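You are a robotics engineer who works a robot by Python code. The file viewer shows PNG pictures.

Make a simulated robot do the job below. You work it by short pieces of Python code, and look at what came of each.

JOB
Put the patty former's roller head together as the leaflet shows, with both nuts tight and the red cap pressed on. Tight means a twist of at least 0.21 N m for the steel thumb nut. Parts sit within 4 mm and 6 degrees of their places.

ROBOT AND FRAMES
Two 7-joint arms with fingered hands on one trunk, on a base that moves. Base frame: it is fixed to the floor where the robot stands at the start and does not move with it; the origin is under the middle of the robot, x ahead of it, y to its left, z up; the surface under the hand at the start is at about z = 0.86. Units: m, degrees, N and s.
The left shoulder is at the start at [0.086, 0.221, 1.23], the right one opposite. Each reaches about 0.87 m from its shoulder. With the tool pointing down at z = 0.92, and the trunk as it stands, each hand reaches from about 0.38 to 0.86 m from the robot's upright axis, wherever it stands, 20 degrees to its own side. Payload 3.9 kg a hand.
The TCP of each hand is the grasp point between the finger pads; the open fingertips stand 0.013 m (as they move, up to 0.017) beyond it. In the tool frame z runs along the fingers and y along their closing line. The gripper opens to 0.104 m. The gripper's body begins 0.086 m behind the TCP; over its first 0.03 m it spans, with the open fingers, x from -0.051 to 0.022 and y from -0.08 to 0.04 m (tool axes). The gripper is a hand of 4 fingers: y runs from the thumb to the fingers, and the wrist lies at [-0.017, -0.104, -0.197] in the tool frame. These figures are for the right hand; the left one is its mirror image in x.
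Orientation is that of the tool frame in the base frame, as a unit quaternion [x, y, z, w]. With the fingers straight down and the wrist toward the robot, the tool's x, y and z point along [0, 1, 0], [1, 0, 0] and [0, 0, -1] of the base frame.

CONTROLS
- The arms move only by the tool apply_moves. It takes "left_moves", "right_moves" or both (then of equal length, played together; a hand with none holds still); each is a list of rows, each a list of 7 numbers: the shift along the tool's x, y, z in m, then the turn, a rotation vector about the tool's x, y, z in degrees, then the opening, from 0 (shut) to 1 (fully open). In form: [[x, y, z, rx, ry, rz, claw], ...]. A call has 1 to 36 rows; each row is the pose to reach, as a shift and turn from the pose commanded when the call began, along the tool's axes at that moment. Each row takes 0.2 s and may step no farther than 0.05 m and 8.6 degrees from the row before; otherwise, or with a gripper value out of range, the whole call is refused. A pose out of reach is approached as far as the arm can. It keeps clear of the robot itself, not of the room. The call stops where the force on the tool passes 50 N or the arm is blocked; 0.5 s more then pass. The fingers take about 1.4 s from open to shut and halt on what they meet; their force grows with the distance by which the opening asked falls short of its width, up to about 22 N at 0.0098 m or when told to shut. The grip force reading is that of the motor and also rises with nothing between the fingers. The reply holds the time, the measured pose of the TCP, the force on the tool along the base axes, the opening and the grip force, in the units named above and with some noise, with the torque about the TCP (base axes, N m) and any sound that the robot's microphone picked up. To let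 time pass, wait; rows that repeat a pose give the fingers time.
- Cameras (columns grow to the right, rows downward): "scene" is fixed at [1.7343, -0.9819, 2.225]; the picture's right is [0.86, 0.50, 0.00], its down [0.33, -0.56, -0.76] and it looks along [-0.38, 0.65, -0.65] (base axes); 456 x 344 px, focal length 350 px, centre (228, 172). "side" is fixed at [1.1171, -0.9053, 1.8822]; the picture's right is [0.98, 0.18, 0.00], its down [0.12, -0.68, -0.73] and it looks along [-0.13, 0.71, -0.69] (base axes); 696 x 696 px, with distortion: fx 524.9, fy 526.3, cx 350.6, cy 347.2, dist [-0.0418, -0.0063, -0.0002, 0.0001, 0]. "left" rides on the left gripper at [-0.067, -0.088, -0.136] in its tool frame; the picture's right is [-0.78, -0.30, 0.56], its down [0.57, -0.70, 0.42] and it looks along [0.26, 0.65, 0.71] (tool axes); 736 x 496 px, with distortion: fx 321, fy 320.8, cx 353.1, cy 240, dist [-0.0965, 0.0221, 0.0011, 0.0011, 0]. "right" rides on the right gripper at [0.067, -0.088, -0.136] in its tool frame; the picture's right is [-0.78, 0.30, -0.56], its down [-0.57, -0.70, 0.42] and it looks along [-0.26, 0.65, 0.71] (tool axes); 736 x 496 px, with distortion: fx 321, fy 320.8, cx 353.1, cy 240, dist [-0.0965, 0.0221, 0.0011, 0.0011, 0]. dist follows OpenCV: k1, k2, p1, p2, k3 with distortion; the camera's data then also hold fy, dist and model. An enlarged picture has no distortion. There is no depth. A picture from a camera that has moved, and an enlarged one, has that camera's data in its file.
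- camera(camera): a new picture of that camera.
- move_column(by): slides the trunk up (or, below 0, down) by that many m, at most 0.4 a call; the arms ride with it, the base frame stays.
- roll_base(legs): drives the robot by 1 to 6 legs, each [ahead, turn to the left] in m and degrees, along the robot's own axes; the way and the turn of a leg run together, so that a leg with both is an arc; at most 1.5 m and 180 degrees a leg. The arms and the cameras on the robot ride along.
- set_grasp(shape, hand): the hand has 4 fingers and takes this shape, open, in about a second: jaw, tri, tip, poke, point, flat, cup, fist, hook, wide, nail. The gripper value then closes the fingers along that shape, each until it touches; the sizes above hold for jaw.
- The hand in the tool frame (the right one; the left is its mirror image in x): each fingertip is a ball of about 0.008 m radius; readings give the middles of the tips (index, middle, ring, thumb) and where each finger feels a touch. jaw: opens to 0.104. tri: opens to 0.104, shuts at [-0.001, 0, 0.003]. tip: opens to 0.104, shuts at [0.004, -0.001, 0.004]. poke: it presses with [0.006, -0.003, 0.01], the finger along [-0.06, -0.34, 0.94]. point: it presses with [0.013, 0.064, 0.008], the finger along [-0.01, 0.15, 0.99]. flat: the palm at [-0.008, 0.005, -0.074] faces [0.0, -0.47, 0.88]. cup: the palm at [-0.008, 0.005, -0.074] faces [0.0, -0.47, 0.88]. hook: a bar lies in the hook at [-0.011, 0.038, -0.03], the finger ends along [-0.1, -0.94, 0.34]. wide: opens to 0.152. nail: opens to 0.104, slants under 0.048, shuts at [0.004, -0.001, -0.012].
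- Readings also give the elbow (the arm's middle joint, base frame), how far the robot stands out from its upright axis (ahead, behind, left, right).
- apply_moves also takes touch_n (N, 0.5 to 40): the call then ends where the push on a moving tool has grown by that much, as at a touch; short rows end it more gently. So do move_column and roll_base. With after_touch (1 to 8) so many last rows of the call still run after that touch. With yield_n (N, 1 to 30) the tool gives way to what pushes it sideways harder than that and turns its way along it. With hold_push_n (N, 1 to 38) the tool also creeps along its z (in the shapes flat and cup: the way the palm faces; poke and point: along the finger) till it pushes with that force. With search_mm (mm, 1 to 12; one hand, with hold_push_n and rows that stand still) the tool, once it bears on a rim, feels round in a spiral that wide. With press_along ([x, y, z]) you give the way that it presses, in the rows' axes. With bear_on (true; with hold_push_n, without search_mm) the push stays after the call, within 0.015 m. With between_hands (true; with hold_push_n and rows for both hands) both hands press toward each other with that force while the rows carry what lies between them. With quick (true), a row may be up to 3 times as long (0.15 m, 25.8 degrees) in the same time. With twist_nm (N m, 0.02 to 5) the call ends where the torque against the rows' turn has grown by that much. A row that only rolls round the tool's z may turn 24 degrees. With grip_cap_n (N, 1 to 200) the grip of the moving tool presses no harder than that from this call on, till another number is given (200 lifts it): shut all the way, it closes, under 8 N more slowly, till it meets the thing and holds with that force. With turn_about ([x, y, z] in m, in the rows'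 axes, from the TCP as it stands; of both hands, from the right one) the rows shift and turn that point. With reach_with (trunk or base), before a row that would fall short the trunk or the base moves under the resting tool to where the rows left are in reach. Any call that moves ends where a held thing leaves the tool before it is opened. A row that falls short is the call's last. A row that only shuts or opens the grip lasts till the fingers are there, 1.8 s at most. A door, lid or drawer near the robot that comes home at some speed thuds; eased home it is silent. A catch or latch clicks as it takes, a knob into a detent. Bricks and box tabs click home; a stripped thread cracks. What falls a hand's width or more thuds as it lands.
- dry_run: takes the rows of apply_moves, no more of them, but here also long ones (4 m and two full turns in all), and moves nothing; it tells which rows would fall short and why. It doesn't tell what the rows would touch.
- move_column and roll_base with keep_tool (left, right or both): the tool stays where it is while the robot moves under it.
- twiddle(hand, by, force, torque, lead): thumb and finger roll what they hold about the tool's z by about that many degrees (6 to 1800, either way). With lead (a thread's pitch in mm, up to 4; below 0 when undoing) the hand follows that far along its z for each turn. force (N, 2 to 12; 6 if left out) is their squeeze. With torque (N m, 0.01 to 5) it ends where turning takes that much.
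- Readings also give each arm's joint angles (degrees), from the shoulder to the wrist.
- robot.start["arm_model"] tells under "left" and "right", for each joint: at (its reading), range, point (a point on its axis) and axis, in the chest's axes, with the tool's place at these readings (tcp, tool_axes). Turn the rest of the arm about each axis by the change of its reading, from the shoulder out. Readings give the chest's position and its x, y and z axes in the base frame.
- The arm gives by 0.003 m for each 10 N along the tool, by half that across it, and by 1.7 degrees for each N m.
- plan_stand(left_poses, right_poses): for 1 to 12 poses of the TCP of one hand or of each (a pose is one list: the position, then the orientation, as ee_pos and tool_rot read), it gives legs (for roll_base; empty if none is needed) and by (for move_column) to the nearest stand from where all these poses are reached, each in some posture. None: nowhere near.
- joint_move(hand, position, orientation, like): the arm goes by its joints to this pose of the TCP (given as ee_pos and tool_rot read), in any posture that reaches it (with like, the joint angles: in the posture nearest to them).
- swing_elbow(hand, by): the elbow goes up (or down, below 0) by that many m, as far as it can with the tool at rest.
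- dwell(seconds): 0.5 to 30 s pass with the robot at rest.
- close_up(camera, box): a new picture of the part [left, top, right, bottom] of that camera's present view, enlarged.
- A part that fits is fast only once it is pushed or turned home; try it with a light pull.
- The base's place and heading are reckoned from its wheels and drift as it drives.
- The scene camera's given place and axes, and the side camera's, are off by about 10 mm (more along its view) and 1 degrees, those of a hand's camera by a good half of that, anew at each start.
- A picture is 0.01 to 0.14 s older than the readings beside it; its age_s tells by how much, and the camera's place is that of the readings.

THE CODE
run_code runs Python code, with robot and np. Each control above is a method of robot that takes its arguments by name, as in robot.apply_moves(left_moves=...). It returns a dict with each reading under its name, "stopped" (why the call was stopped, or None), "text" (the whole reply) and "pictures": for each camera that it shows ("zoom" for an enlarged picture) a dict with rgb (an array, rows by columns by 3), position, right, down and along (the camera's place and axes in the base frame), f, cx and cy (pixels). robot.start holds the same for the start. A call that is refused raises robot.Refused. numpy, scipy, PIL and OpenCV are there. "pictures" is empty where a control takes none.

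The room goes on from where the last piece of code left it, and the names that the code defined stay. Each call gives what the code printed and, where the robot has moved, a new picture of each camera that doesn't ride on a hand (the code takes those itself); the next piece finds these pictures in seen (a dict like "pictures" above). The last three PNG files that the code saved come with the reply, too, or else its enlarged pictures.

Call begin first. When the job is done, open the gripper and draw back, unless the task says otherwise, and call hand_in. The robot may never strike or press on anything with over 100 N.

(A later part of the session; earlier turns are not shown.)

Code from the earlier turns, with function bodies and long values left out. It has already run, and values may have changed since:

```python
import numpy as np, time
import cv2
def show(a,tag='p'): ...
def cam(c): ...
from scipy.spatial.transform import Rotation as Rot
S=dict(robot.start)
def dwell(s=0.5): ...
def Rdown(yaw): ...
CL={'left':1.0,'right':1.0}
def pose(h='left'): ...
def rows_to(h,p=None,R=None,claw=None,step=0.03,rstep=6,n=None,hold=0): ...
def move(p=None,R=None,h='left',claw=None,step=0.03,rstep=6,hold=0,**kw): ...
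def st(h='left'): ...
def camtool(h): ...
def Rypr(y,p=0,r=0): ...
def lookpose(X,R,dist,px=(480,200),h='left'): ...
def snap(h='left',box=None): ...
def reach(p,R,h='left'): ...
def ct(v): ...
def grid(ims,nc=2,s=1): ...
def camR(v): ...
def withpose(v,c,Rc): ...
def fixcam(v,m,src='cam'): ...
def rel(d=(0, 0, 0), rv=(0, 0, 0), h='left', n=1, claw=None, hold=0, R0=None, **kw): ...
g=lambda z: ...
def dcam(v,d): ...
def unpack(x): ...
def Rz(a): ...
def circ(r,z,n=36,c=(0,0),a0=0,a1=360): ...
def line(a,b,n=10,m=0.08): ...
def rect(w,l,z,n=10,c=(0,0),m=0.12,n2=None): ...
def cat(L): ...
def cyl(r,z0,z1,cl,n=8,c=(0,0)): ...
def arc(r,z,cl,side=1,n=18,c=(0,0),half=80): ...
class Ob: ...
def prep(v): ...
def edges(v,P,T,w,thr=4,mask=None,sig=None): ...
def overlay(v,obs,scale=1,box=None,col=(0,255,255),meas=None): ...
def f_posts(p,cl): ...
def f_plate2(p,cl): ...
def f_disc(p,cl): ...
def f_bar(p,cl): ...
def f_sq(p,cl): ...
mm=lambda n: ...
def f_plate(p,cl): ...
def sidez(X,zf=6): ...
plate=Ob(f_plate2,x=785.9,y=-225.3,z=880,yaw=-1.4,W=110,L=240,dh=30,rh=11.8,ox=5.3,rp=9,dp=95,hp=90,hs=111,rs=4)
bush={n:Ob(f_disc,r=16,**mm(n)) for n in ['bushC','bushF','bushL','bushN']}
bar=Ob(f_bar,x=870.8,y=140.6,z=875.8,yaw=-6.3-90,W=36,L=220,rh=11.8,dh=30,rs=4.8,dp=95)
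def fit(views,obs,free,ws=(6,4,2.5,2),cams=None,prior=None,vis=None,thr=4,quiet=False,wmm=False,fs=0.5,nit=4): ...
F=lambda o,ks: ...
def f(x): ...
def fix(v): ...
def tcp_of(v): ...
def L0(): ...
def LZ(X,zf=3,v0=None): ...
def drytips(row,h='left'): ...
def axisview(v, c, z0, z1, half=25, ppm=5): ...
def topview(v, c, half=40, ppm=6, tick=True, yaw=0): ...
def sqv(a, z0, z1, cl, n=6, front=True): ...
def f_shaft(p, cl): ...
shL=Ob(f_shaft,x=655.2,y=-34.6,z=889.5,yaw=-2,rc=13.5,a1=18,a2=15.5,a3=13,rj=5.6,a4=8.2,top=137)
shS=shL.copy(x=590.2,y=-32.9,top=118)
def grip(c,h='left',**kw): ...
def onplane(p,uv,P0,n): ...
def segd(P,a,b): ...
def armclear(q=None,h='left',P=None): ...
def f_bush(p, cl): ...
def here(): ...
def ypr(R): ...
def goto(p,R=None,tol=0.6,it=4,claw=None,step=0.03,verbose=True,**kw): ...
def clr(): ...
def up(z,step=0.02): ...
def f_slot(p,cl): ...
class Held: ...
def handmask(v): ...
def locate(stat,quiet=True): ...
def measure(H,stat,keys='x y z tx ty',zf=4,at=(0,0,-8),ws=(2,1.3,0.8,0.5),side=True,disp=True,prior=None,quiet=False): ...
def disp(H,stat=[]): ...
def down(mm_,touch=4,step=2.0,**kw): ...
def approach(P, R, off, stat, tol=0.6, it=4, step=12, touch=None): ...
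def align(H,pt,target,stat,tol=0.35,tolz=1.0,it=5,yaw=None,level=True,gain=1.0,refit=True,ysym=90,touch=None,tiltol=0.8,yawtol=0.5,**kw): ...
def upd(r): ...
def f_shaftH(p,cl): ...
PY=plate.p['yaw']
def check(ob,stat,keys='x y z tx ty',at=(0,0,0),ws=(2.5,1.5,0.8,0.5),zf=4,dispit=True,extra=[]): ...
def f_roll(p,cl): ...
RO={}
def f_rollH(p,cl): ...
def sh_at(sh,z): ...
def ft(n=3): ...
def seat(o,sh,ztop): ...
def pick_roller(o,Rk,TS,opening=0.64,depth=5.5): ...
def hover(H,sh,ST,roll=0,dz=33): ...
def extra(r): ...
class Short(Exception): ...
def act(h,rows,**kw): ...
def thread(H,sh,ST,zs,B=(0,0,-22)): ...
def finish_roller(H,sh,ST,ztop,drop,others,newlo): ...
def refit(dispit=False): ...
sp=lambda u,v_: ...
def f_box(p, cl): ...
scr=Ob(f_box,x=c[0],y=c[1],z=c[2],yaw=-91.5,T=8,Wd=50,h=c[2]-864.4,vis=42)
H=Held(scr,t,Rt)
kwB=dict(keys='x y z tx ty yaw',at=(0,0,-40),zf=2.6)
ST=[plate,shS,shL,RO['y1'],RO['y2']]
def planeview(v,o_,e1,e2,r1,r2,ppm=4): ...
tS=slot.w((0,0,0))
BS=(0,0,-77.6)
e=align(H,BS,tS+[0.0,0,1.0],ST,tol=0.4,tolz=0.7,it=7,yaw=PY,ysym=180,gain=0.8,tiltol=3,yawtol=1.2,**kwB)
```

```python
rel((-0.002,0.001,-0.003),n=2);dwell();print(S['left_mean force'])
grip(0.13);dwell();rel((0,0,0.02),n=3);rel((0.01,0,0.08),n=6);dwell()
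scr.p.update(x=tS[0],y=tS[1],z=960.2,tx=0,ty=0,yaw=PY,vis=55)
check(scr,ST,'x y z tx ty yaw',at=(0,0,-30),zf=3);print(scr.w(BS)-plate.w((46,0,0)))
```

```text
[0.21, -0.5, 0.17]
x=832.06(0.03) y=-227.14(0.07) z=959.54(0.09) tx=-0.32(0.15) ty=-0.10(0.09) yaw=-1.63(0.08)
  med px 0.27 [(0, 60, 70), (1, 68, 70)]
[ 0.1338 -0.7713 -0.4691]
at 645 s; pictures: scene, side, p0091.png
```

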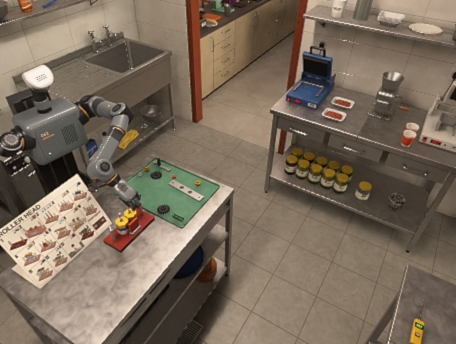

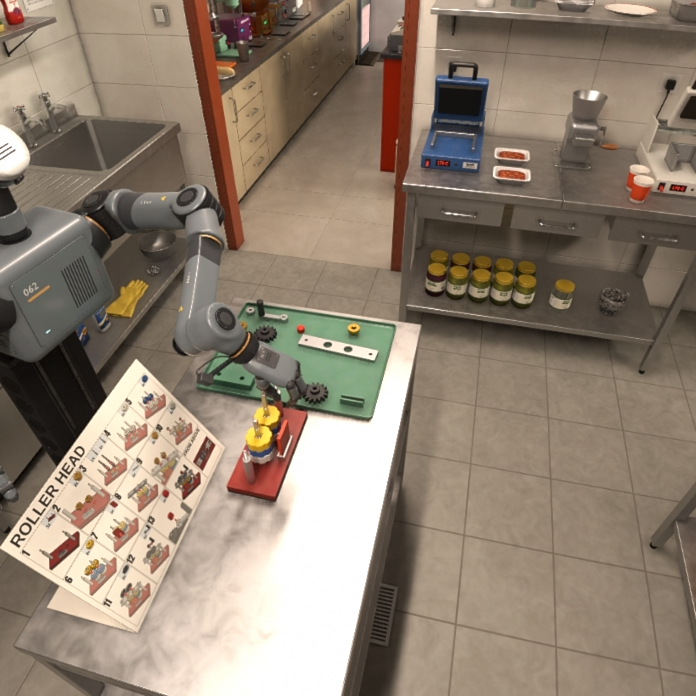

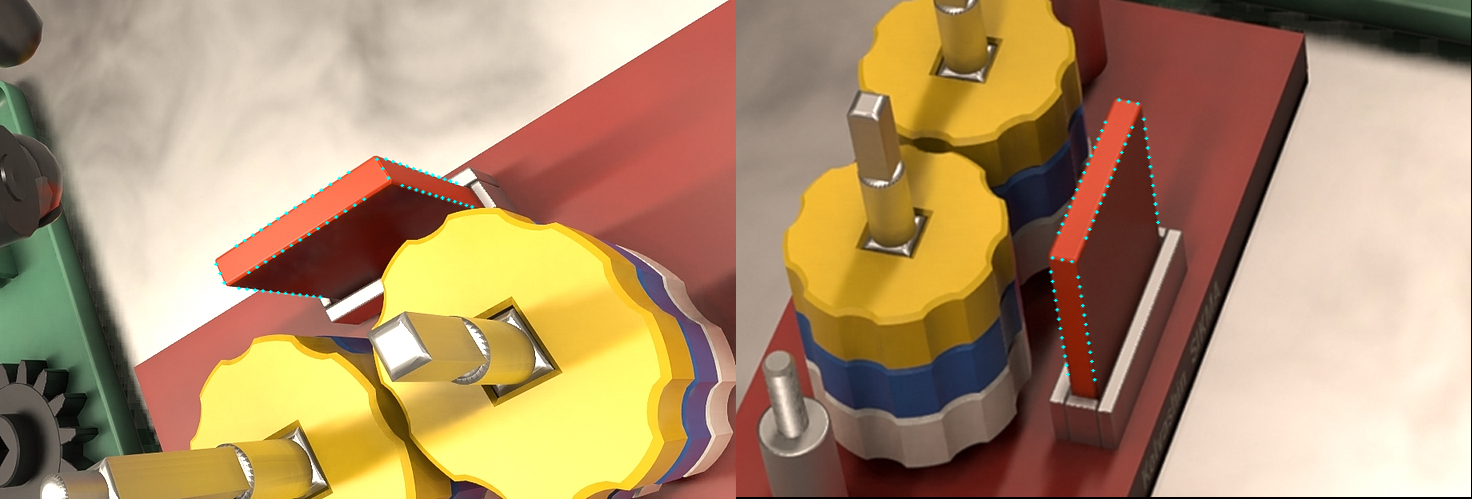

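```python
move(np.array([0.79,-0.225,1.09]),Rdown(PY));dwell(1.0)
def cmdR():
    a,_=drytips([0,0,0,0,0,0,CL['left']]);M=[]
    for k in range(3):
        row=[0.]*6+[CL['left']];row[k]=2.0;b,_=drytips(row);M.append((b-a).mean(0)/2)
    u,_,w=np.linalg.svd(np.array(M).T);return u@w,a
rng=np.random.default_rng(0)
Rc,a=cmdR();pc0=a.mean(0)-Rc@np.array(S['left_fingertips']).mean(0)
for k in range(22):
    d=rng.normal(0,0.0007,3);d[2]=-0.001*(k%2) if k<16 else 0
    rv=rng.normal(0,0.6,3) if k%4==3 else np.zeros(3)
    rel(d,rv,R0=Rc);pc0=pc0+d;Rc=Rot.from_rotvec(np.radians(rv)).as_matrix()@Rc
    e0=np.degrees(Rot.from_matrix(pose()[1]@Rc.T).as_rotvec());dwell()
    t,Rt=tcp_of(locate([plate]));e=np.degrees(Rot.from_matrix(Rt@Rc.T).as_rotvec())
    print(k,(d*1000).round(1),rv.round(1),'| pos err',(t-pc0*1000).round(2),'rot err',e0.round(2),e.round(2),S['left_joint angles'][4:],S['chest position'])
```

```text
Traceback (most recent call last):
  File "code90", line 9, in <module>
    Rc,a=cmdR();pc0=a.mean(0)-Rc@np.array(S['left_fingertips']).mean(0)
         ~~~~^^
  File "code90", line 6, in cmdR
    row=[0.]*6+[CL['left']];row[k]=2.0;b,_=drytips(row);M.append((b-a).mean(0)/2)
                                           ~~~~~~~^^^^^
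  File "code25", line 4, in drytips
    t=robot.dry_run(**{h+'_moves':[row]})['text']; return np.array(json.loads(re.search(r'\(base frame\): (\[\[.*?\]\])',t).group(1))),t
      ~~~~~~~~~~~~~^^^^^^^^^^^^^^^^^^^^^^
Refused: 2.0 is not a number from -1.5 to 1.5
at 647 s; pictures: scene, side
```

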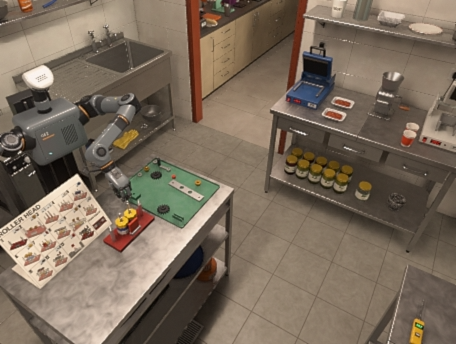

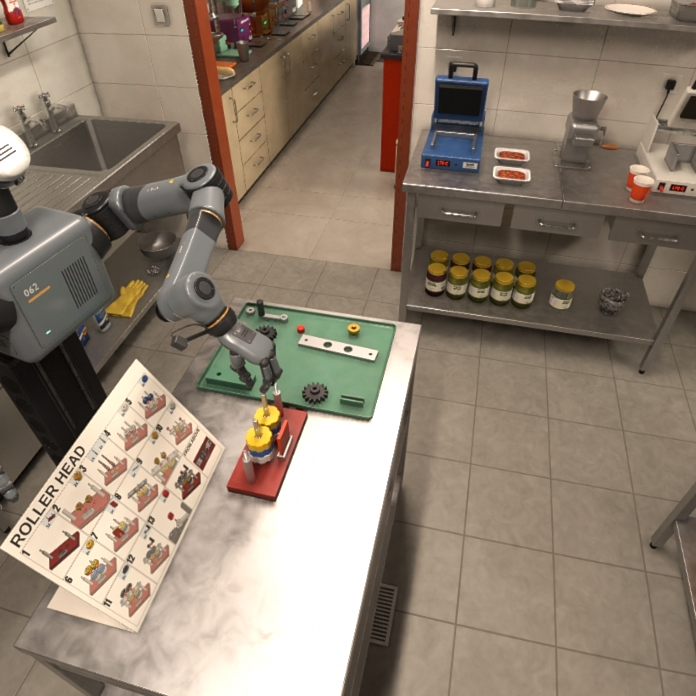

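```python
def cmdR():
    a,_=drytips([0,0,0,0,0,0,CL['left']]);M=[]
    for k in range(3):
        row=[0.]*6+[CL['left']];row[k]=1.5;b,_=drytips(row);M.append((b-a).mean(0)/1.5)
    u,_,w=np.linalg.svd(np.array(M).T);return u@w,a
Rc,a=cmdR();pc0=a.mean(0)-Rc@np.array(S['left_fingertips']).mean(0)
for k in range(24):
    d=rng.normal(0,0.0007,3);d[2]=-0.001*(k%2) if k<16 else 0
    rv=rng.normal(0,0.6,3) if k%4==3 else np.zeros(3)
    rel(d,rv,R0=Rc);pc0=pc0+d;Rc=Rot.from_rotvec(np.radians(rv)).as_matrix()@Rc
    e0=np.degrees(Rot.from_matrix(pose()[1]@Rc.T).as_rotvec());dwell()
    t,Rt=tcp_of(locate([plate]));e=np.degrees(Rot.from_matrix(Rt@Rc.T).as_rotvec())
    R2,a=cmdR();ec=np.degrees(Rot.from_matrix(R2@Rc.T).as_rotvec())
    print(k,(d*1000).round(1),rv.round(1),'| pos err',(t-pc0*1000).round(2),'rot err',e0.round(2),e.round(2),'cmd',ec.round(2))
```

```text
0 [ 0.1 -0.1 -0. ] [0. 0. 0.] | pos err [0.58 0.61 0.76] rot err [ 0.05 -0.08  0.21] [-0.   -0.12  0.26] cmd [0. 0. 0.]
1 [ 0.1 -0.4 -1. ] [0. 0. 0.] | pos err [-0.17  0.24  1.68] rot err [ 0.05 -0.08  0.21] [ 0.01 -0.11  0.27] cmd [0.02 0.01 0.  ]
2 [ 0.9  0.7 -0. ] [0. 0. 0.] | pos err [ 0.49 -0.02  1.31] rot err [ 0.05 -0.08  0.21] [ 0.01 -0.11  0.27] cmd [ 0. -0. -0.]
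3 [-0.9 -0.4 -1. ] [-1.4 -0.1 -0.7] | pos err [-0.34  0.89  1.44] rot err [ 0.3  -0.1  -0.01] [ 0.27 -0.08 -0.  ] cmd [-0.01  0.01  0.  ]
4 [-0.5 -0.4 -0. ] [0. 0. 0.] | pos err [0.32 0.59 1.  ] rot err [ 0.3  -0.1  -0.01] [ 0.3  -0.07  0.03] cmd [-0.01  0.01 -0.01]
5 [ 0.3  0.7 -1. ] [0. 0. 0.] | pos err [ 0.01 -0.46  0.88] rot err [ 0.3  -0.1  -0.01] [ 0.34 -0.09 -0.  ] cmd [-0.01  0.01  0.  ]
6 [ 1.  -0.5 -0. ] [0. 0. 0.] | pos err [-0.88  0.04  0.83] rot err [ 0.3  -0.1  -0.01] [ 0.34 -0.1  -0.  ] cmd [-0.01  0.01  0.  ]
7 [ 0.6  0.1 -1. ] [-0.6 -0.3  0.1] | pos err [-0.13 -0.71  0.99] rot err [-0.11  0.2  -0.14] [-0.09  0.15 -0.13] cmd [0.   0.02 0.  ]
8 [-0.7 -0.1 -0. ] [0. 0. 0.] | pos err [-0.38 -0.07  0.99] rot err [-0.11  0.2  -0.14] [-0.16  0.21 -0.14] cmd [ 0.    0.01 -0.01]
9 [ 0.4  0.2 -1. ] [0. 0. 0.] | pos err [-0.99 -0.14  0.48] rot err [-0.11  0.2  -0.14] [-0.07  0.2  -0.12] cmd [ 0.    0.02 -0.  ]
10 [-0.5 -0.1 -0. ] [0. 0. 0.] | pos err [-1.32 -0.36  0.4 ] rot err [-0.11  0.2  -0.14] [-0.16  0.16 -0.18] cmd [ 0.    0.02 -0.01]
11 [ 1.  -0.9 -1. ] [0.8 0.5 0.2] | pos err [-1.02 -1.02  0.15] rot err [-0.18  0.29  0.02] [-0.25  0.25  0.01] cmd [-0.01  0.02 -0.  ]
12 [-0.2  1.  -0. ] [0. 0. 0.] | pos err [-0.4  -0.85 -0.37] rot err [-0.19  0.12  0.02] [-0.18  0.2   0.08] cmd [-0.    0.02 -0.  ]
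13 [ 1.3  0.9 -1. ] [0. 0. 0.] | pos err [-0.5  -0.38 -0.36] rot err [-0.18  0.29  0.02] [-0.2   0.23  0.08] cmd [-0.    0.03 -0.01]
14 [-0.8 -0.  -0. ] [0. 0. 0.] | pos err [ 0.29 -0.43 -0.27] rot err [-0.18  0.29  0.02] [-0.21  0.22  0.08] cmd [-0.    0.02 -0.  ]
15 [-0.9  0.3 -1. ] [ 0.4 -0.7 -0.4] | pos err [-0.11 -0.29 -0.41] rot err [-0.05 -0.07 -0.06] [-0.11 -0.01 -0.08] cmd [-0.01  0.03 -0.01]
16 [-0.3 -0.8  0. ] [0. 0. 0.] | pos err [-0.21 -0.42 -0.02] rot err [-0.05 -0.07 -0.06] [-0.09  0.01 -0.06] cmd [-0.01  0.02 -0.01]
17 [-0.3  0.2  0. ] [0. 0. 0.] | pos err [-0.26  0.16 -0.22] rot err [-0.22 -0.07 -0.06] [-0.11  0.01 -0.08] cmd [ 0.    0.02 -0.  ]
18 [1.1 0.9 0. ] [0. 0. 0.] | pos err [-0.35 -0.45 -0.41] rot err [-0.13  0.01 -0.06] [-0.11  0.02 -0.06] cmd [ 0.    0.03 -0.01]
19 [-1.5  0.   0. ] [ 0.6 -0.4  1.1] | pos err [ 0.06 -0.14 -0.34] rot err [-0.18  0.29 -0.34] [-0.02  0.23 -0.16] cmd [-0.    0.02 -0.01]
20 [-0.9 -0.5  0. ] [0. 0. 0.] | pos err [-0.08  0.37  0.42] rot err [-0.1   0.21 -0.18] [-0.01  0.28 -0.12] cmd [-0.    0.03 -0.01]
21 [0.  1.4 0. ] [0. 0. 0.] | pos err [0.13 0.33 0.33] rot err [-0.02  0.29 -0.18] [-0.05  0.23 -0.17] cmd [-0.    0.02 -0.01]
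22 [-0.4 -0.3  0. ] [0. 0. 0.] | pos err [-0.36 -0.05  0.23] rot err [-0.02  0.29 -0.18] [-0.05  0.17 -0.18] cmd [-0.    0.02 -0.  ]
23 [-0.9  0.4  0. ] [ 0.8 -0.5  1. ] | pos err [-0.38 -0.14 -0.14] rot err [ 0.16  0.09 -0.21] [ 0.17  0.02 -0.17] cmd [-0.01  0.01 -0.01]
at 671 s; pictures: scene, side
```

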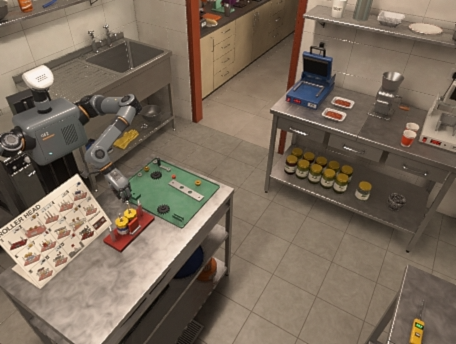

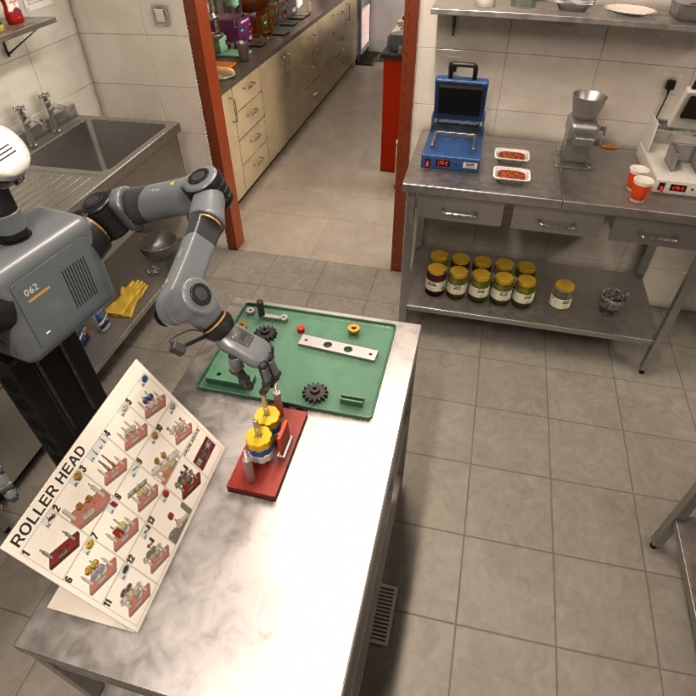

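```python
up(1100);Rk=Rypr(bar.p['yaw'],0,0);print(reach(bar.w((0,0,0))/1000,Rk)[0])
move(np.array([0.84,0.05,1.08]),Rdown(-55));move(bar.w((0,0,60))/1000,Rk);grip(0.50);dwell()
TS=[bar,bush['bushF']]
approach(bar.w((0,0,12)),Rk,(0.7,-0.7,3.6),TS,tol=1.0,it=2)
approach(bar.w((0,0,0)),Rk,(0.7,-0.7,3.6),TS,tol=0.7,it=3)
r=down(8,2.5,1.0);t,Rt=tcp_of(locate(TS));print(t,S['left_mean force'],S.get('left_touch'),S['left_fingertips']);st()
show(grid([cam('left')['rgb'],sidez(bar.w((0,0,10)))['rgb'][100:596]],2))
```

```text
True
approach err [ 0.26  0.61 -0.84] [-96.2   0.    0. ] F [0.25, 0.13, -0.26] n 2
approach err [ 0.35  0.25 -0.32] [-96.2   0.    0. ] F [-0.43, -0.18, -0.26] n 3
STOPPED: stopped in row 6 (left hand): the force on the tool changed by as much as was asked; the commanded pose now li
[871.1377 139.0777 877.2039] [-0.24, 0.06, 0.71] [None, None, None, [-0.0037, -0.04, 0.0123]] [[-0.0101, 0.0332, 0.0043], [0.0111, 0.0345, 0.0044], [0.0299, -0.0064, -0.0542], [0.0, -0.0351, 0.003]]
left p [0.8717 0.1388 0.8776] ypr [-96.31  -0.11   0.01] F [-0.9, -0.1, 0.8] T [0.03, 0.0, -0.02] w 0.0524 g 0.0 q [66.6, 51.4, -70.9, 39.2, 129.1, -77.7, -93.6]
at 686 s; pictures: scene, side, p0092.png
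```

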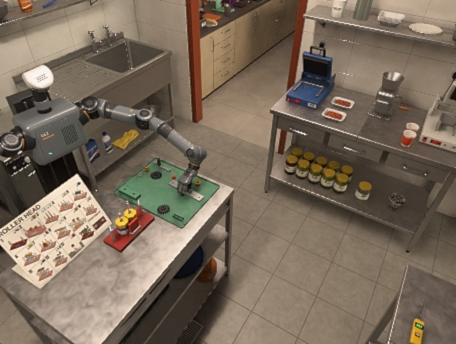

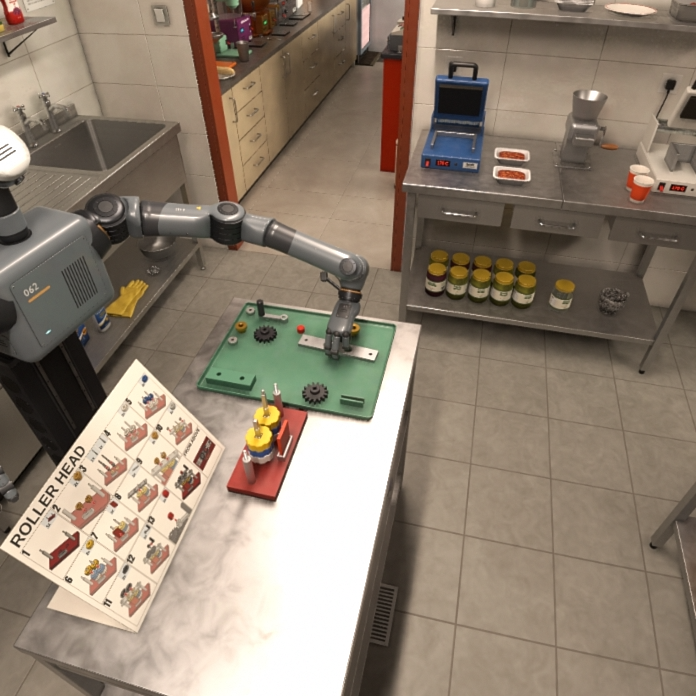

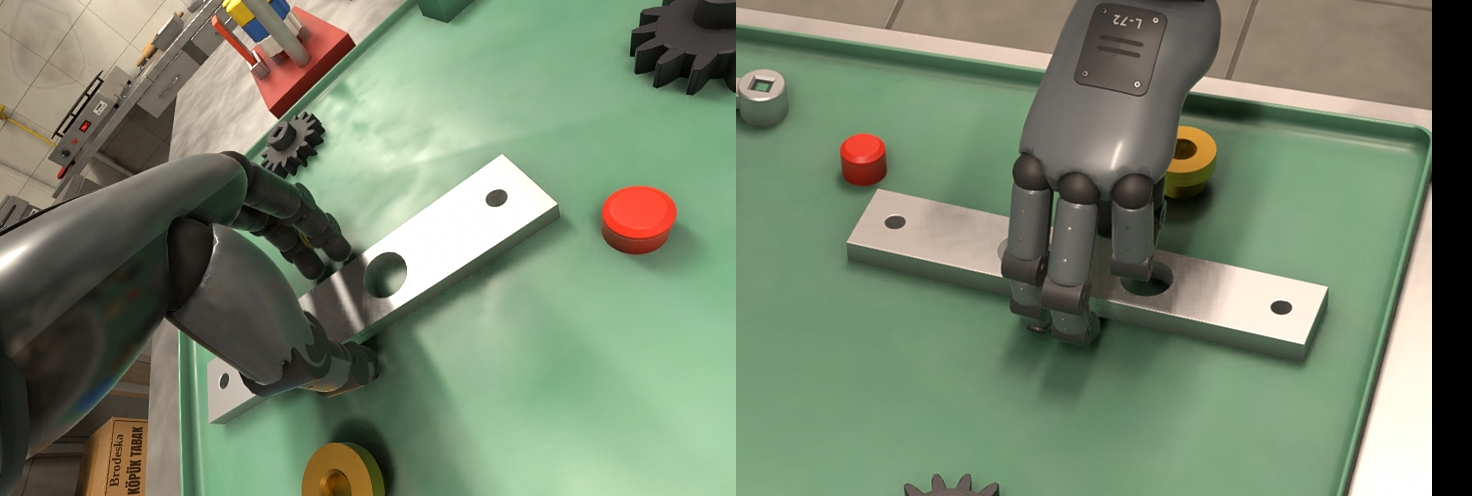

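```python
H=Held(bar,t,Rt)
grip(0.0,grip_cap_n=14);dwell();print(S['left_gripper_width'],S['left_grasp_force'],S.get('left_touch'),S['left_fingertips'],S['left_mean force'])
rel((0,0,0.006),n=4);print(ft(3),S['left_gripper_width'],S.get('left_touch'))
def f_barH(p,cl):
    L=f_bar(p,cl);a,b=p['W']/2,p['L']/2;sx=np.sign(cl[0])
    L.append(line((sx*a,-b,-12),(sx*a,b,-12),24))
    return L
bar.fn=f_barH
kwA=dict(keys='x y z tx ty yaw',at=(0,0,0),zf=1.5)
measure(H,[bush['bushF'],plate],**kwA);print(H.d)
```

```text
0.0338 14.0 [[-0.0089, 0.0188, 0.0051], [0.0108, 0.0177, 0.0041], None, [0.0007, -0.0223, 0.0028]] [[-0.0094, 0.0234, 0.0038], [0.011, 0.0237, 0.0039], [0.0303, -0.0078, -0.0567], [0.0, -0.0281, 0.0023]] [-0.43, -0.24, 0.87]
[ 0.1367 -0.2067 -2.5067  0.02    0.     -0.0067] 0.0323 [[-0.0087, 0.018, 0.0032], [0.011, 0.0183, 0.0044], None, [0.0003, -0.0222, 0.0033]]
x=869.92(0.05) y=139.78(0.04) z=880.42(0.04) tx=-0.02(0.17) ty=-1.12(0.04) yaw=-96.52(0.03)
  med px 0.28 [(0, 98, 144), (1, 94, 144)]
[ 0.086  -1.0983  1.143 ]
at 690 s; pictures: scene, side, p0093.png
```

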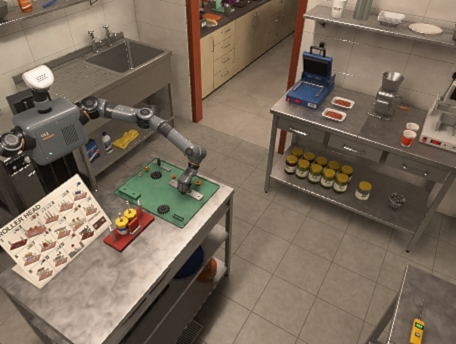

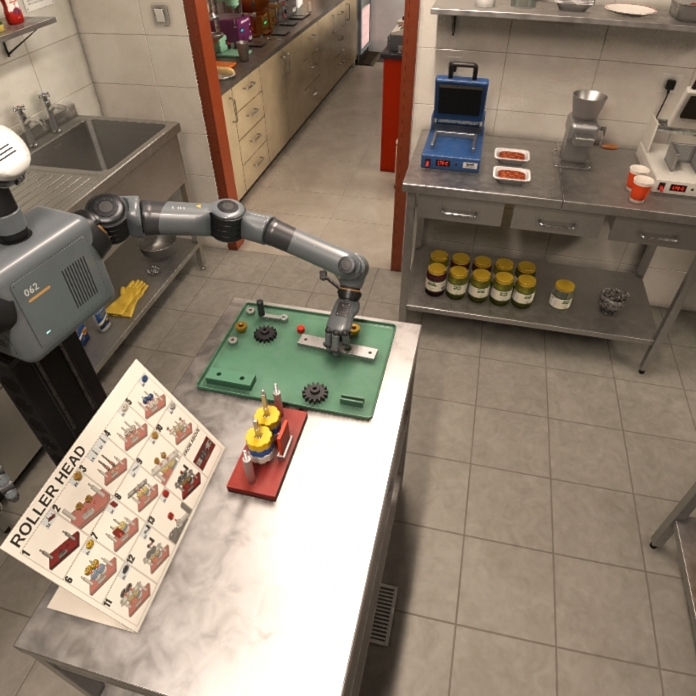

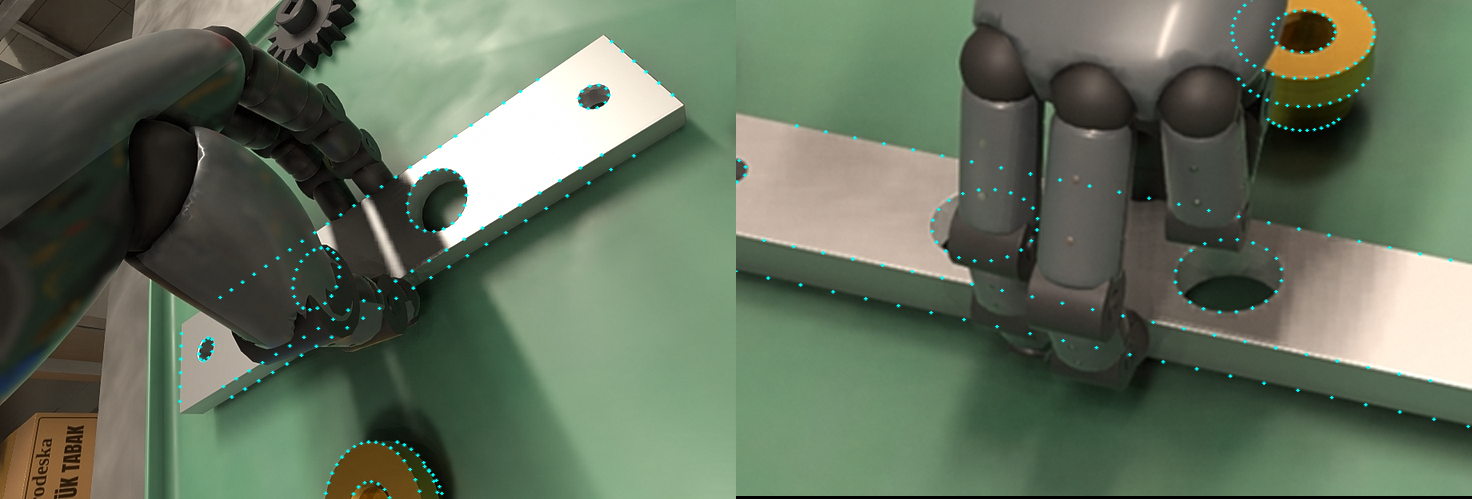

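```python
rel((0,0,-0.0045),n=3);dwell();print(S['left_mean force'])
grip(0.48);rel((0,0,0.05),n=4);dwell()
upd(robot.set_grasp(shape='jaw',hand='left'));CL['left']=1.0;grip(0.48);dwell();print(S['left_fingertips'])
bar.p.update(z=876.43,tx=0,ty=0);check(bar,[bush['bushF'],plate],'x y yaw',zf=1.5,dispit=False)
Rk=Rypr(bar.p['yaw'],0,-3)
approach(bar.w((0,0,10)),Rk,(2.0,-1.0,3.6),TS,tol=1.0,it=2)
approach(bar.w((0,0,0)),Rk,(2.0,-1.0,3.6),TS,tol=0.7,it=3)
r=down(8,3,1.0);t,Rt=tcp_of(locate(TS));print(t,S['left_mean force'],S.get('left_touch'),S['left_fingertips'])
print('tips world z',(t+np.array(S['left_fingertips'])*1000@Rt.T)[:,2])
H=Held(bar,t,Rt)
grip(0.22,grip_cap_n=14);dwell();print(S['left_gripper_width'],S['left_grasp_force'],S.get('left_touch'),S['left_fingertips'],S['left_mean force'])
rel((0,0,0.008),n=4);print(ft(3),S['left_gripper_width'],S.get('left_touch'),S['left_fingertips'])
measure(H,[bush['bushF'],plate],**kwA);print(H.d)
```

```text
[-0.37, 0.22, -0.71]
[[-0.0101, 0.0323, 0.0041], [0.0103, 0.0335, 0.0029], [0.0324, 0.0334, 0.0015], [0.0009, -0.0323, 0.0034]]
x=870.54(0.05) y=139.95(0.03) yaw=-96.47(0.03)
  med px 0.22 [(0, 106, 144), (1, 116, 144)]
approach err [ 0.65  0.42 -0.34] [-96.5  -0.   -3.2] F [-0.17, 0.29, -0.23] n 2
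approach err [-0.14 -0.2  -0.38] [-96.5   0.   -3.2] F [-0.18, 0.34, -0.6] n 2
STOPPED: stopped in row 6 (left hand): the force on the tool changed by as much as was asked; the commanded pose now li
[868.6201 139.672  877.5328] [-0.04, 0.28, 1.9] [None, [0.0156, 0.0316, 0.0138], None, None] [[-0.0101, 0.0323, 0.0041], [0.0109, 0.0324, 0.0036], [0.0324, 0.0334, 0.0015], [-0.0003, -0.0333, 0.0029]]
tips world z [873.9994 873.3706 874.3132 874.6345]
0.0355 14.1 [[-0.0091, 0.0194, 0.0037], [0.0114, 0.0208, 0.006], [0.0317, 0.0193, 0.0], [-0.0005, -0.02, 0.0031]] [[-0.0085, 0.0249, 0.0041], [0.0109, 0.0255, 0.0031], [0.0323, 0.0248, 0.0003], [0.0001, -0.026, 0.003]] [0.47, 0.49, 1.86]
[-0.1367 -0.0367 -2.5633 -0.0133  0.01    0.0067] 0.0351 [[-0.009, 0.0206, 0.0036], [0.0108, 0.0202, 0.004], [0.0318, 0.0192, 0.0], [-0.0001, -0.0199, 0.0022]] [[-0.0085, 0.0249, 0.0041], [0.0112, 0.0251, 0.0043], [0.0323, 0.0248, 0.0003], [0.0001, -0.026, 0.003]]
x=871.26(0.05) y=139.10(0.04) z=883.98(0.04) tx=0.44(0.17) ty=-0.43(0.04) yaw=-95.58(0.03)
  med px 0.30 [(0, 95, 144), (1, 98, 144)]
[1.9189 0.4369 1.086 ]
at 709 s; pictures: scene, side, p0094.png
```

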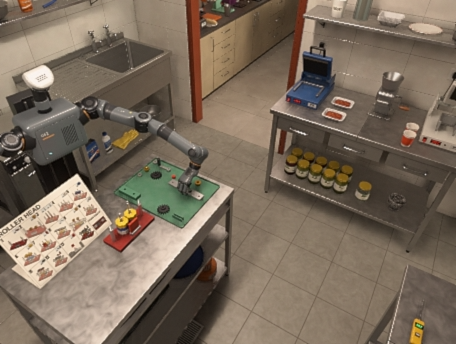

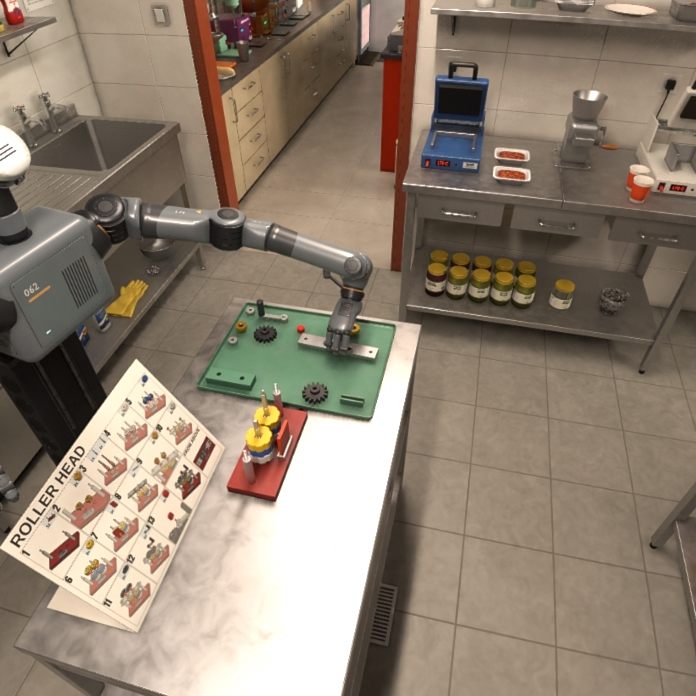

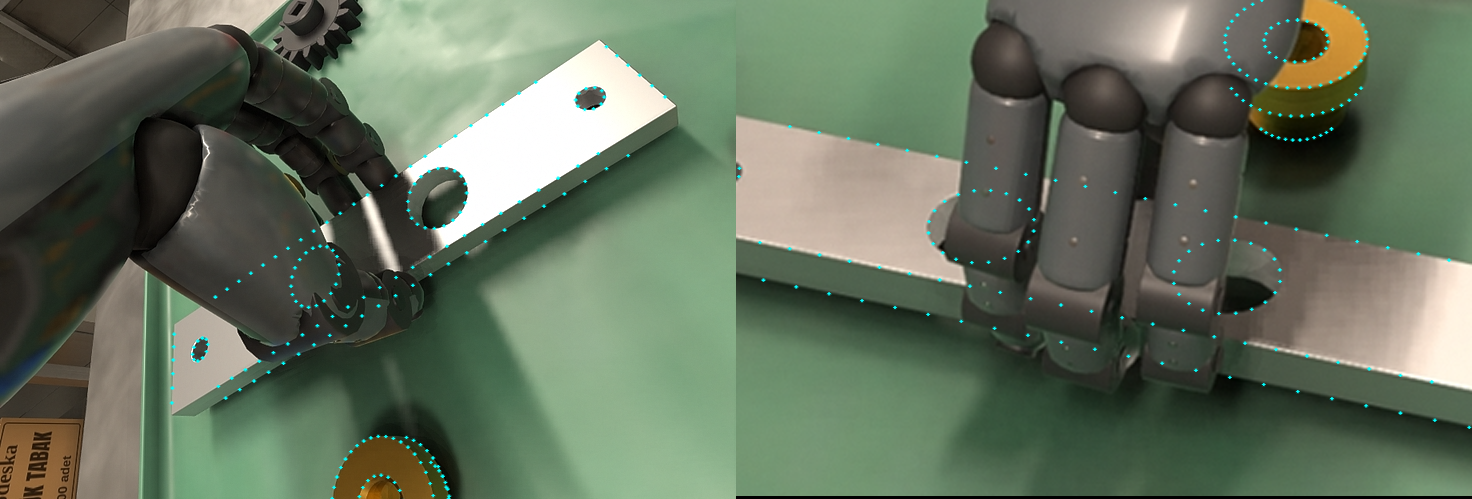

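```python
d0=H.d.copy();dwell(3);measure(H,[bush['bushF'],plate],disp=False,**kwA);print(H.d-d0)
rel((0,0,0.04),n=5)
move(np.array([0.83,0.12,1.0]),Rypr(-70,0,-3),step=0.012,rstep=3);print(S['left_force'],S['left_gripper_width'])
move(np.array([0.81,0.08,1.085]),Rypr(-35,0,-3),step=0.012,rstep=3);print(S['left_force'],S['left_gripper_width'])
Rp=Rypr(PY-0.9,0,-3)
move(np.array([0.786,-0.2275,1.08]),Rp,step=0.015,rstep=3);dwell();st()
ST=[plate,shS,shL,RO['y1'],RO['y2'],scr]
def sidez2(c,zf): return sidez(c,zf)
def measure(H,stat,keys='x y z tx ty',zf=4,at=(0,0,-8),ws=(2,1.3,0.8,0.5),side=True,disp=True,prior=None,quiet=False,szf=6):
    v=locate(stat);t,Rt=tcp_of(v);H.put(t,Rt);ob=H.ob;c=ob.w(at);Q0=H.Q.copy();d0=H.d.copy()
    vs=[LZ(c,zf,v)]+([sidez(c,szf)] if side else [])
    vs=fit(vs,[ob],F(ob,keys),ws=ws,wmm=True,prior=prior or dict(x=2,y=2,z=2,tx=3,ty=3,yaw=4),quiet=quiet,fs=0.7)
    H.set(t,Rt);dr=np.degrees(Rot.from_matrix(H.Q@Q0.T).as_rotvec())
    if np.linalg.norm(dr)>0.7 or np.linalg.norm(H.d-d0)>0.7: print('    (moved in hand: mm',(H.d-d0).round(1),'deg',dr.round(1),')')
    H.v=v;H.t=t;H.Rt=Rt;H.vs=vs
    if disp: globals()['disp'](H,[])
    return t,Rt
def disp(H,stat=[]):
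    ims=[overlay(H.vs[0],[H.ob]+stat)]
    if len(H.vs)>1: ims.append(overlay(H.vs[1],[H.ob]+stat,2,(164,224,532,472)) if H.ob is not bar else overlay(H.vs[1],[H.ob]+stat))
    show(grid(ims,2))
kwA=dict(keys='x y z tx ty yaw',at=(0,0,0),zf=1.25,szf=5.5)
measure(H,ST,**kwA);print(H.d)
```

```text
x=871.24(0.05) y=139.16(0.04) z=883.99(0.04) tx=0.33(0.17) ty=-0.43(0.04) yaw=-95.57(0.03)
  med px 0.29 [(0, 100, 144), (1, 92, 144)]
[-0.0204  0.0289  0.0225]
[0.4, 0.3, -2.4] 0.0353
[-0.4, -0.6, -1.9] 0.0353
left p [ 0.7839 -0.2258  1.0827] ypr [-2.53  0.41 -3.41] F [0.1, 0.2, -1.8] T [0.02, -0.02, 0.0] w 0.0353 g 13.7 q [93.9, 43.2, -83.0, 101.1, 62.0, -76.9, 93.0]
x=784.92(0.04) y=-223.55(0.06) z=1081.40(0.06) tx=0.35(0.04) ty=0.73(0.22) yaw=-1.09(0.04)
  med px 0.25 [(0, 100, 144), (1, 83, 144)]
[1.8286 0.6573 1.3965]
at 724 s; pictures: scene, side, p0095.png
```

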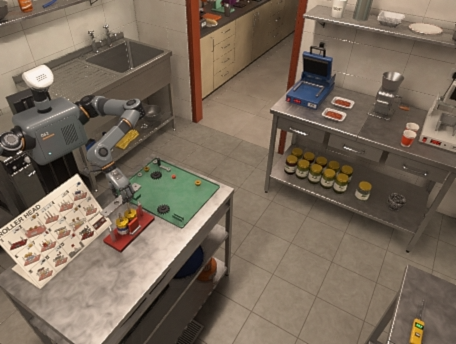

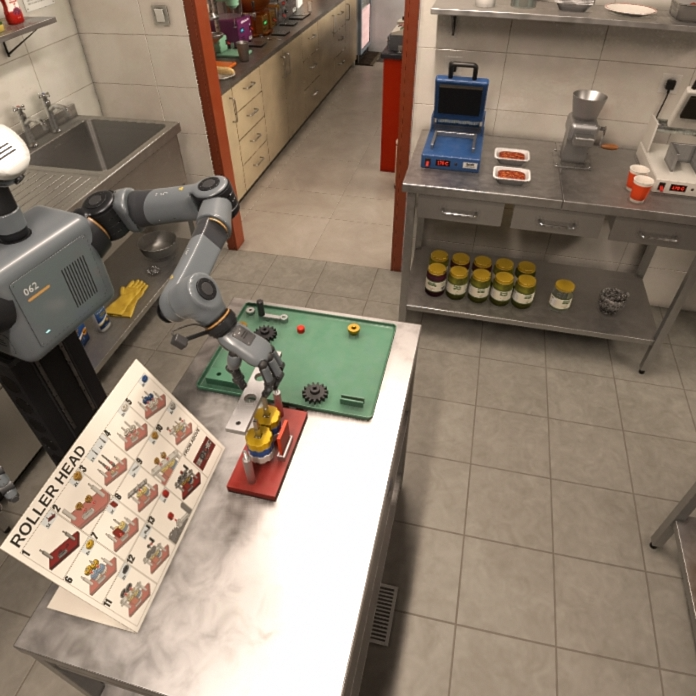

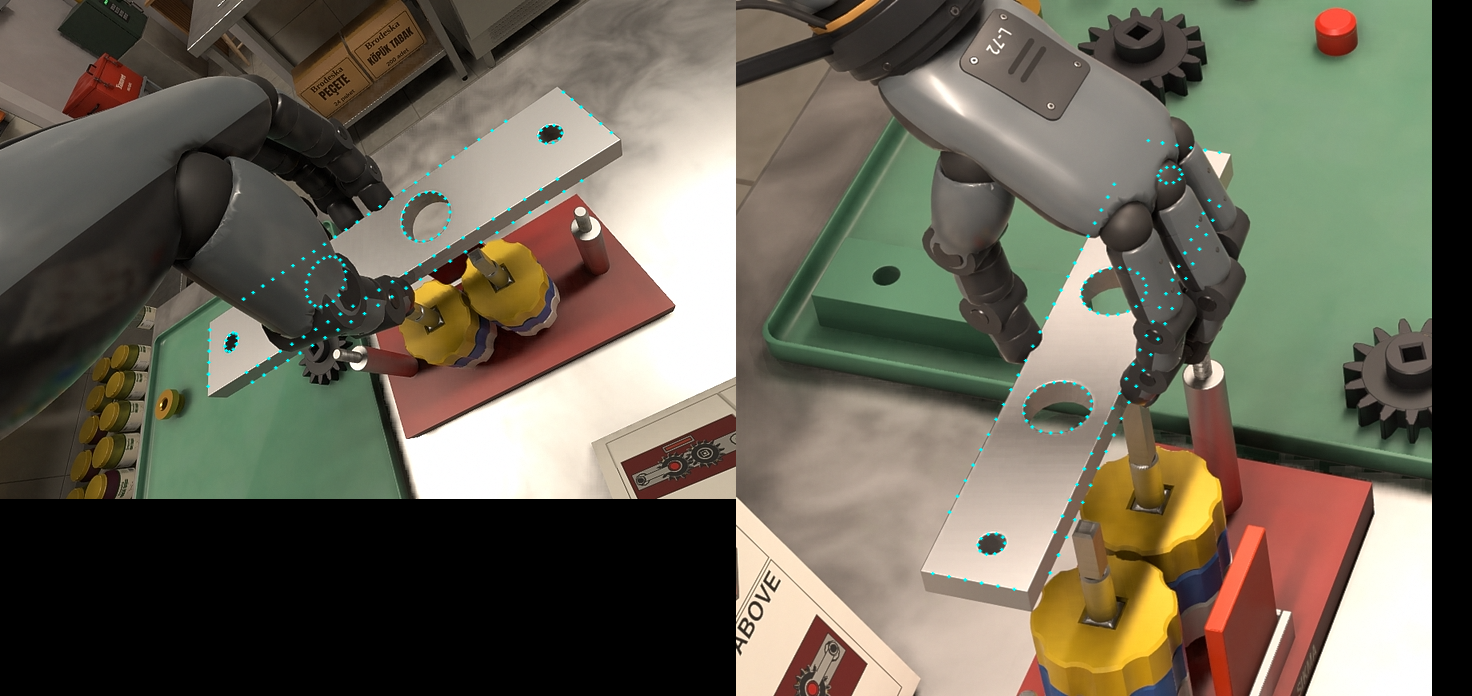

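```python
pl2=plate.copy();fit([sidez((790,-225,910),5.2)],[pl2],F(pl2,'x y yaw'),ws=(2.5,2,1.5))
BB=(0,0,-12);pc_=lambda z: plate.w((0,0,z-plate.p['z']))
e=align(H,BB,pc_(1047),ST,tol=1.5,tolz=3,it=2,yaw=PY,ysym=180,yawtol=0.4,tiltol=0.9,**kwA)
e=align(H,BB,pc_(1002),ST,tol=1.0,tolz=2,it=2,yaw=PY,ysym=180,yawtol=0.25,tiltol=0.9,**kwA)
e=align(H,BB,pc_(996),ST,tol=0.5,tolz=1,it=5,yaw=PY,ysym=180,yawtol=0.3,tiltol=1.2,gain=0.85,**kwA)
def ends(): 
    for s_ in (1,-1): print('end',s_,(bar.w((0,95*s_,-12))-plate.w((0,95*s_,111))).round(2))
ends();disp(H,[plate]);st()
```

```text
x=786.14(0.03) y=-225.56(0.05) yaw=-1.58(0.02)
  med px 0.11 [(0, 112, 184)]
  0 err [  1.33  -2.05 -22.43] rot [-0.35 -0.72 -0.49] F [0.57, 0.11, -2.63]
  1 err [-0.99  0.6   1.46] rot [-0.37 -0.92  0.05] F [0.28, 0.18, -2.5]
  2 err [0.16 0.   2.  ] rot [-0.07  0.12  0.42] F [-0.05, 0.0, -2.56]
  0 err [  0.17  -0.03 -42.94] rot [-0.06  0.05  0.41] F [-0.05, 0.0, -2.56]
  1 err [-1.51 -0.78 -1.32] rot [-0.02 -0.07 -0.05] F [-0.33, -0.1, -2.79]
  2 err [ 0.13  0.29 -0.73] rot [ 0.41 -0.14  0.18] F [-0.21, 0.48, -2.51]
  0 err [ 0.13  0.26 -6.71] rot [ 0.4  -0.12  0.19] F [-0.21, 0.48, -2.51]
  1 err [ 0.34 -0.33 -1.53] rot [ 0.41 -0.1   0.2 ] F [-0.14, -0.01, -2.44]
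  2 err [ 0.5  -0.02  0.31] rot [ 0.42 -0.14  0.21] F [0.0, -0.4, -2.46]
  3 err [0.05 0.18 0.4 ] rot [ 0.42 -0.23  0.2 ] F [-0.28, -0.31, -2.51]
end 1 [ 0.28 -0.19  1.49]
end -1 [-0.38 -0.17  2.9 ]
left p [ 0.7853 -0.2275  1.0092] ypr [-2.49 -0.65 -3.63] F [0.4, -0.8, -2.6] T [-0.03, -0.01, -0.01] w 0.0349 g 13.9 q [88.2, 40.6, -87.9, 100.6, 53.0, -72.4, 98.1]
at 733 s; pictures: scene, side, p0096.png
```

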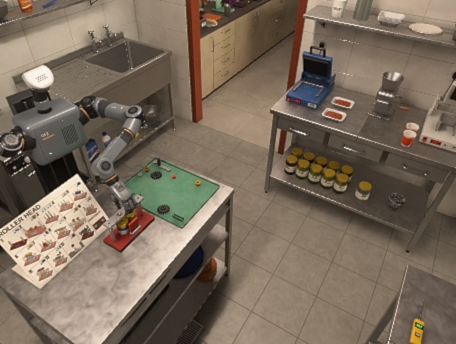

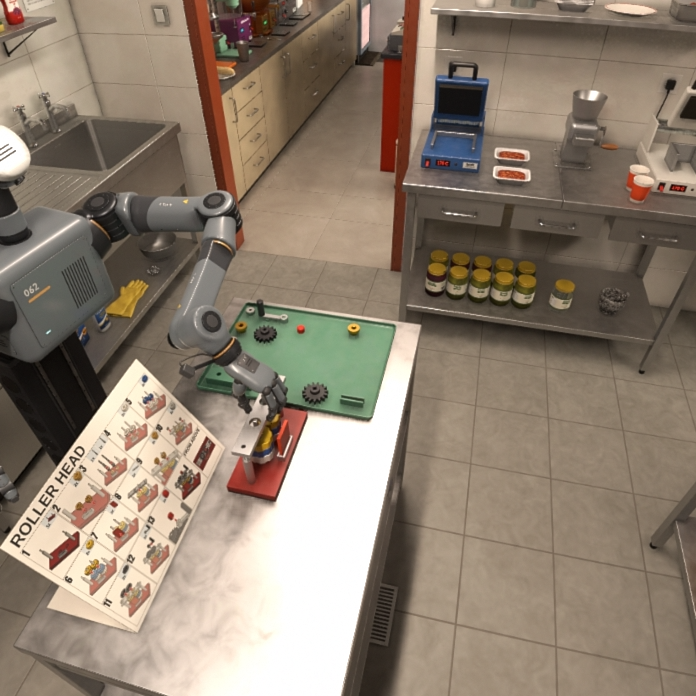

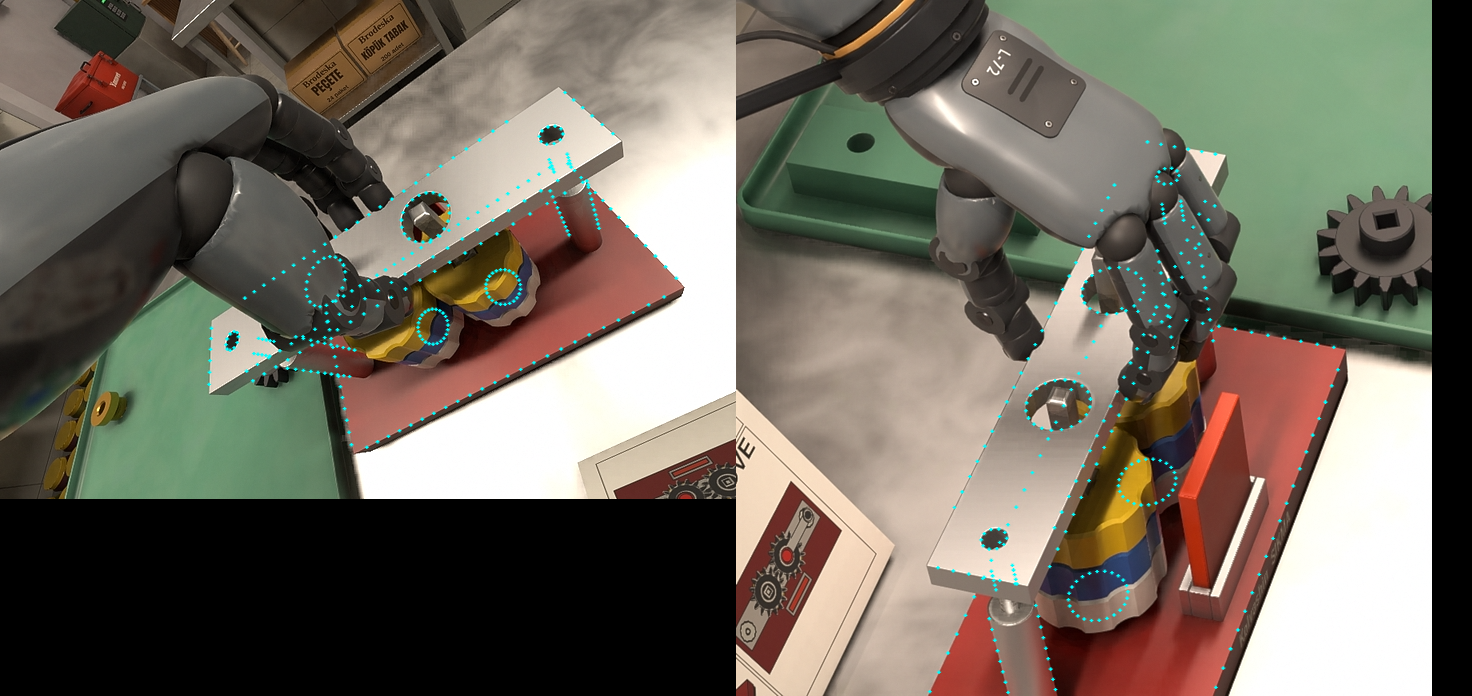

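```python
for dz in [3.5,3,4,8,8]:
    rel((0,0,-dz/1000),n=max(1,int(dz/2)));dwell();measure(H,ST,quiet=True,disp=False,**kwA)
    print(dz,S['left_mean force'],S['left_torque'],round(bar.p['tx'],2));ends()
    if S['left_mean force'][2]>-1.2 or abs(bar.p['tx'])>1.5: break
disp(H)
```

```text
3.5 [-0.22, 0.15, -2.4] [-0.02, 0.02, 0.02] -0.4
end 1 [ 0.6  -0.51 -1.66]
end -1 [ 0.06 -0.49 -0.34]
3 [0.13, -0.38, -2.42] [-0.03, -0.02, 0.0] -0.42
end 1 [ 0.51 -0.26 -4.28]
end -1 [-0.24 -0.24 -2.89]
4 [0.05, -0.13, -2.13] [0.0, -0.01, -0.01] -0.38
end 1 [ 0.93  0.07 -9.01]
end -1 [ 0.02  0.1  -7.76]
8 [0.22, 0.97, -1.97] [0.05, -0.02, -0.06] -0.11
end 1 [  0.8   -0.9  -17.28]
end -1 [  0.15  -0.88 -16.9 ]
    (moved in hand: mm [-0.2 -0.2 -0. ] deg [-0.1 -0.5 -0.6] )
8 [-0.64, 1.0, -2.42] [0.01, 0.01, 0.0] -0.68
end 1 [ -0.75  -0.93 -25.48]
end -1 [  0.66  -0.95 -23.23]
at 739 s; pictures: scene, side, p0097.png
```

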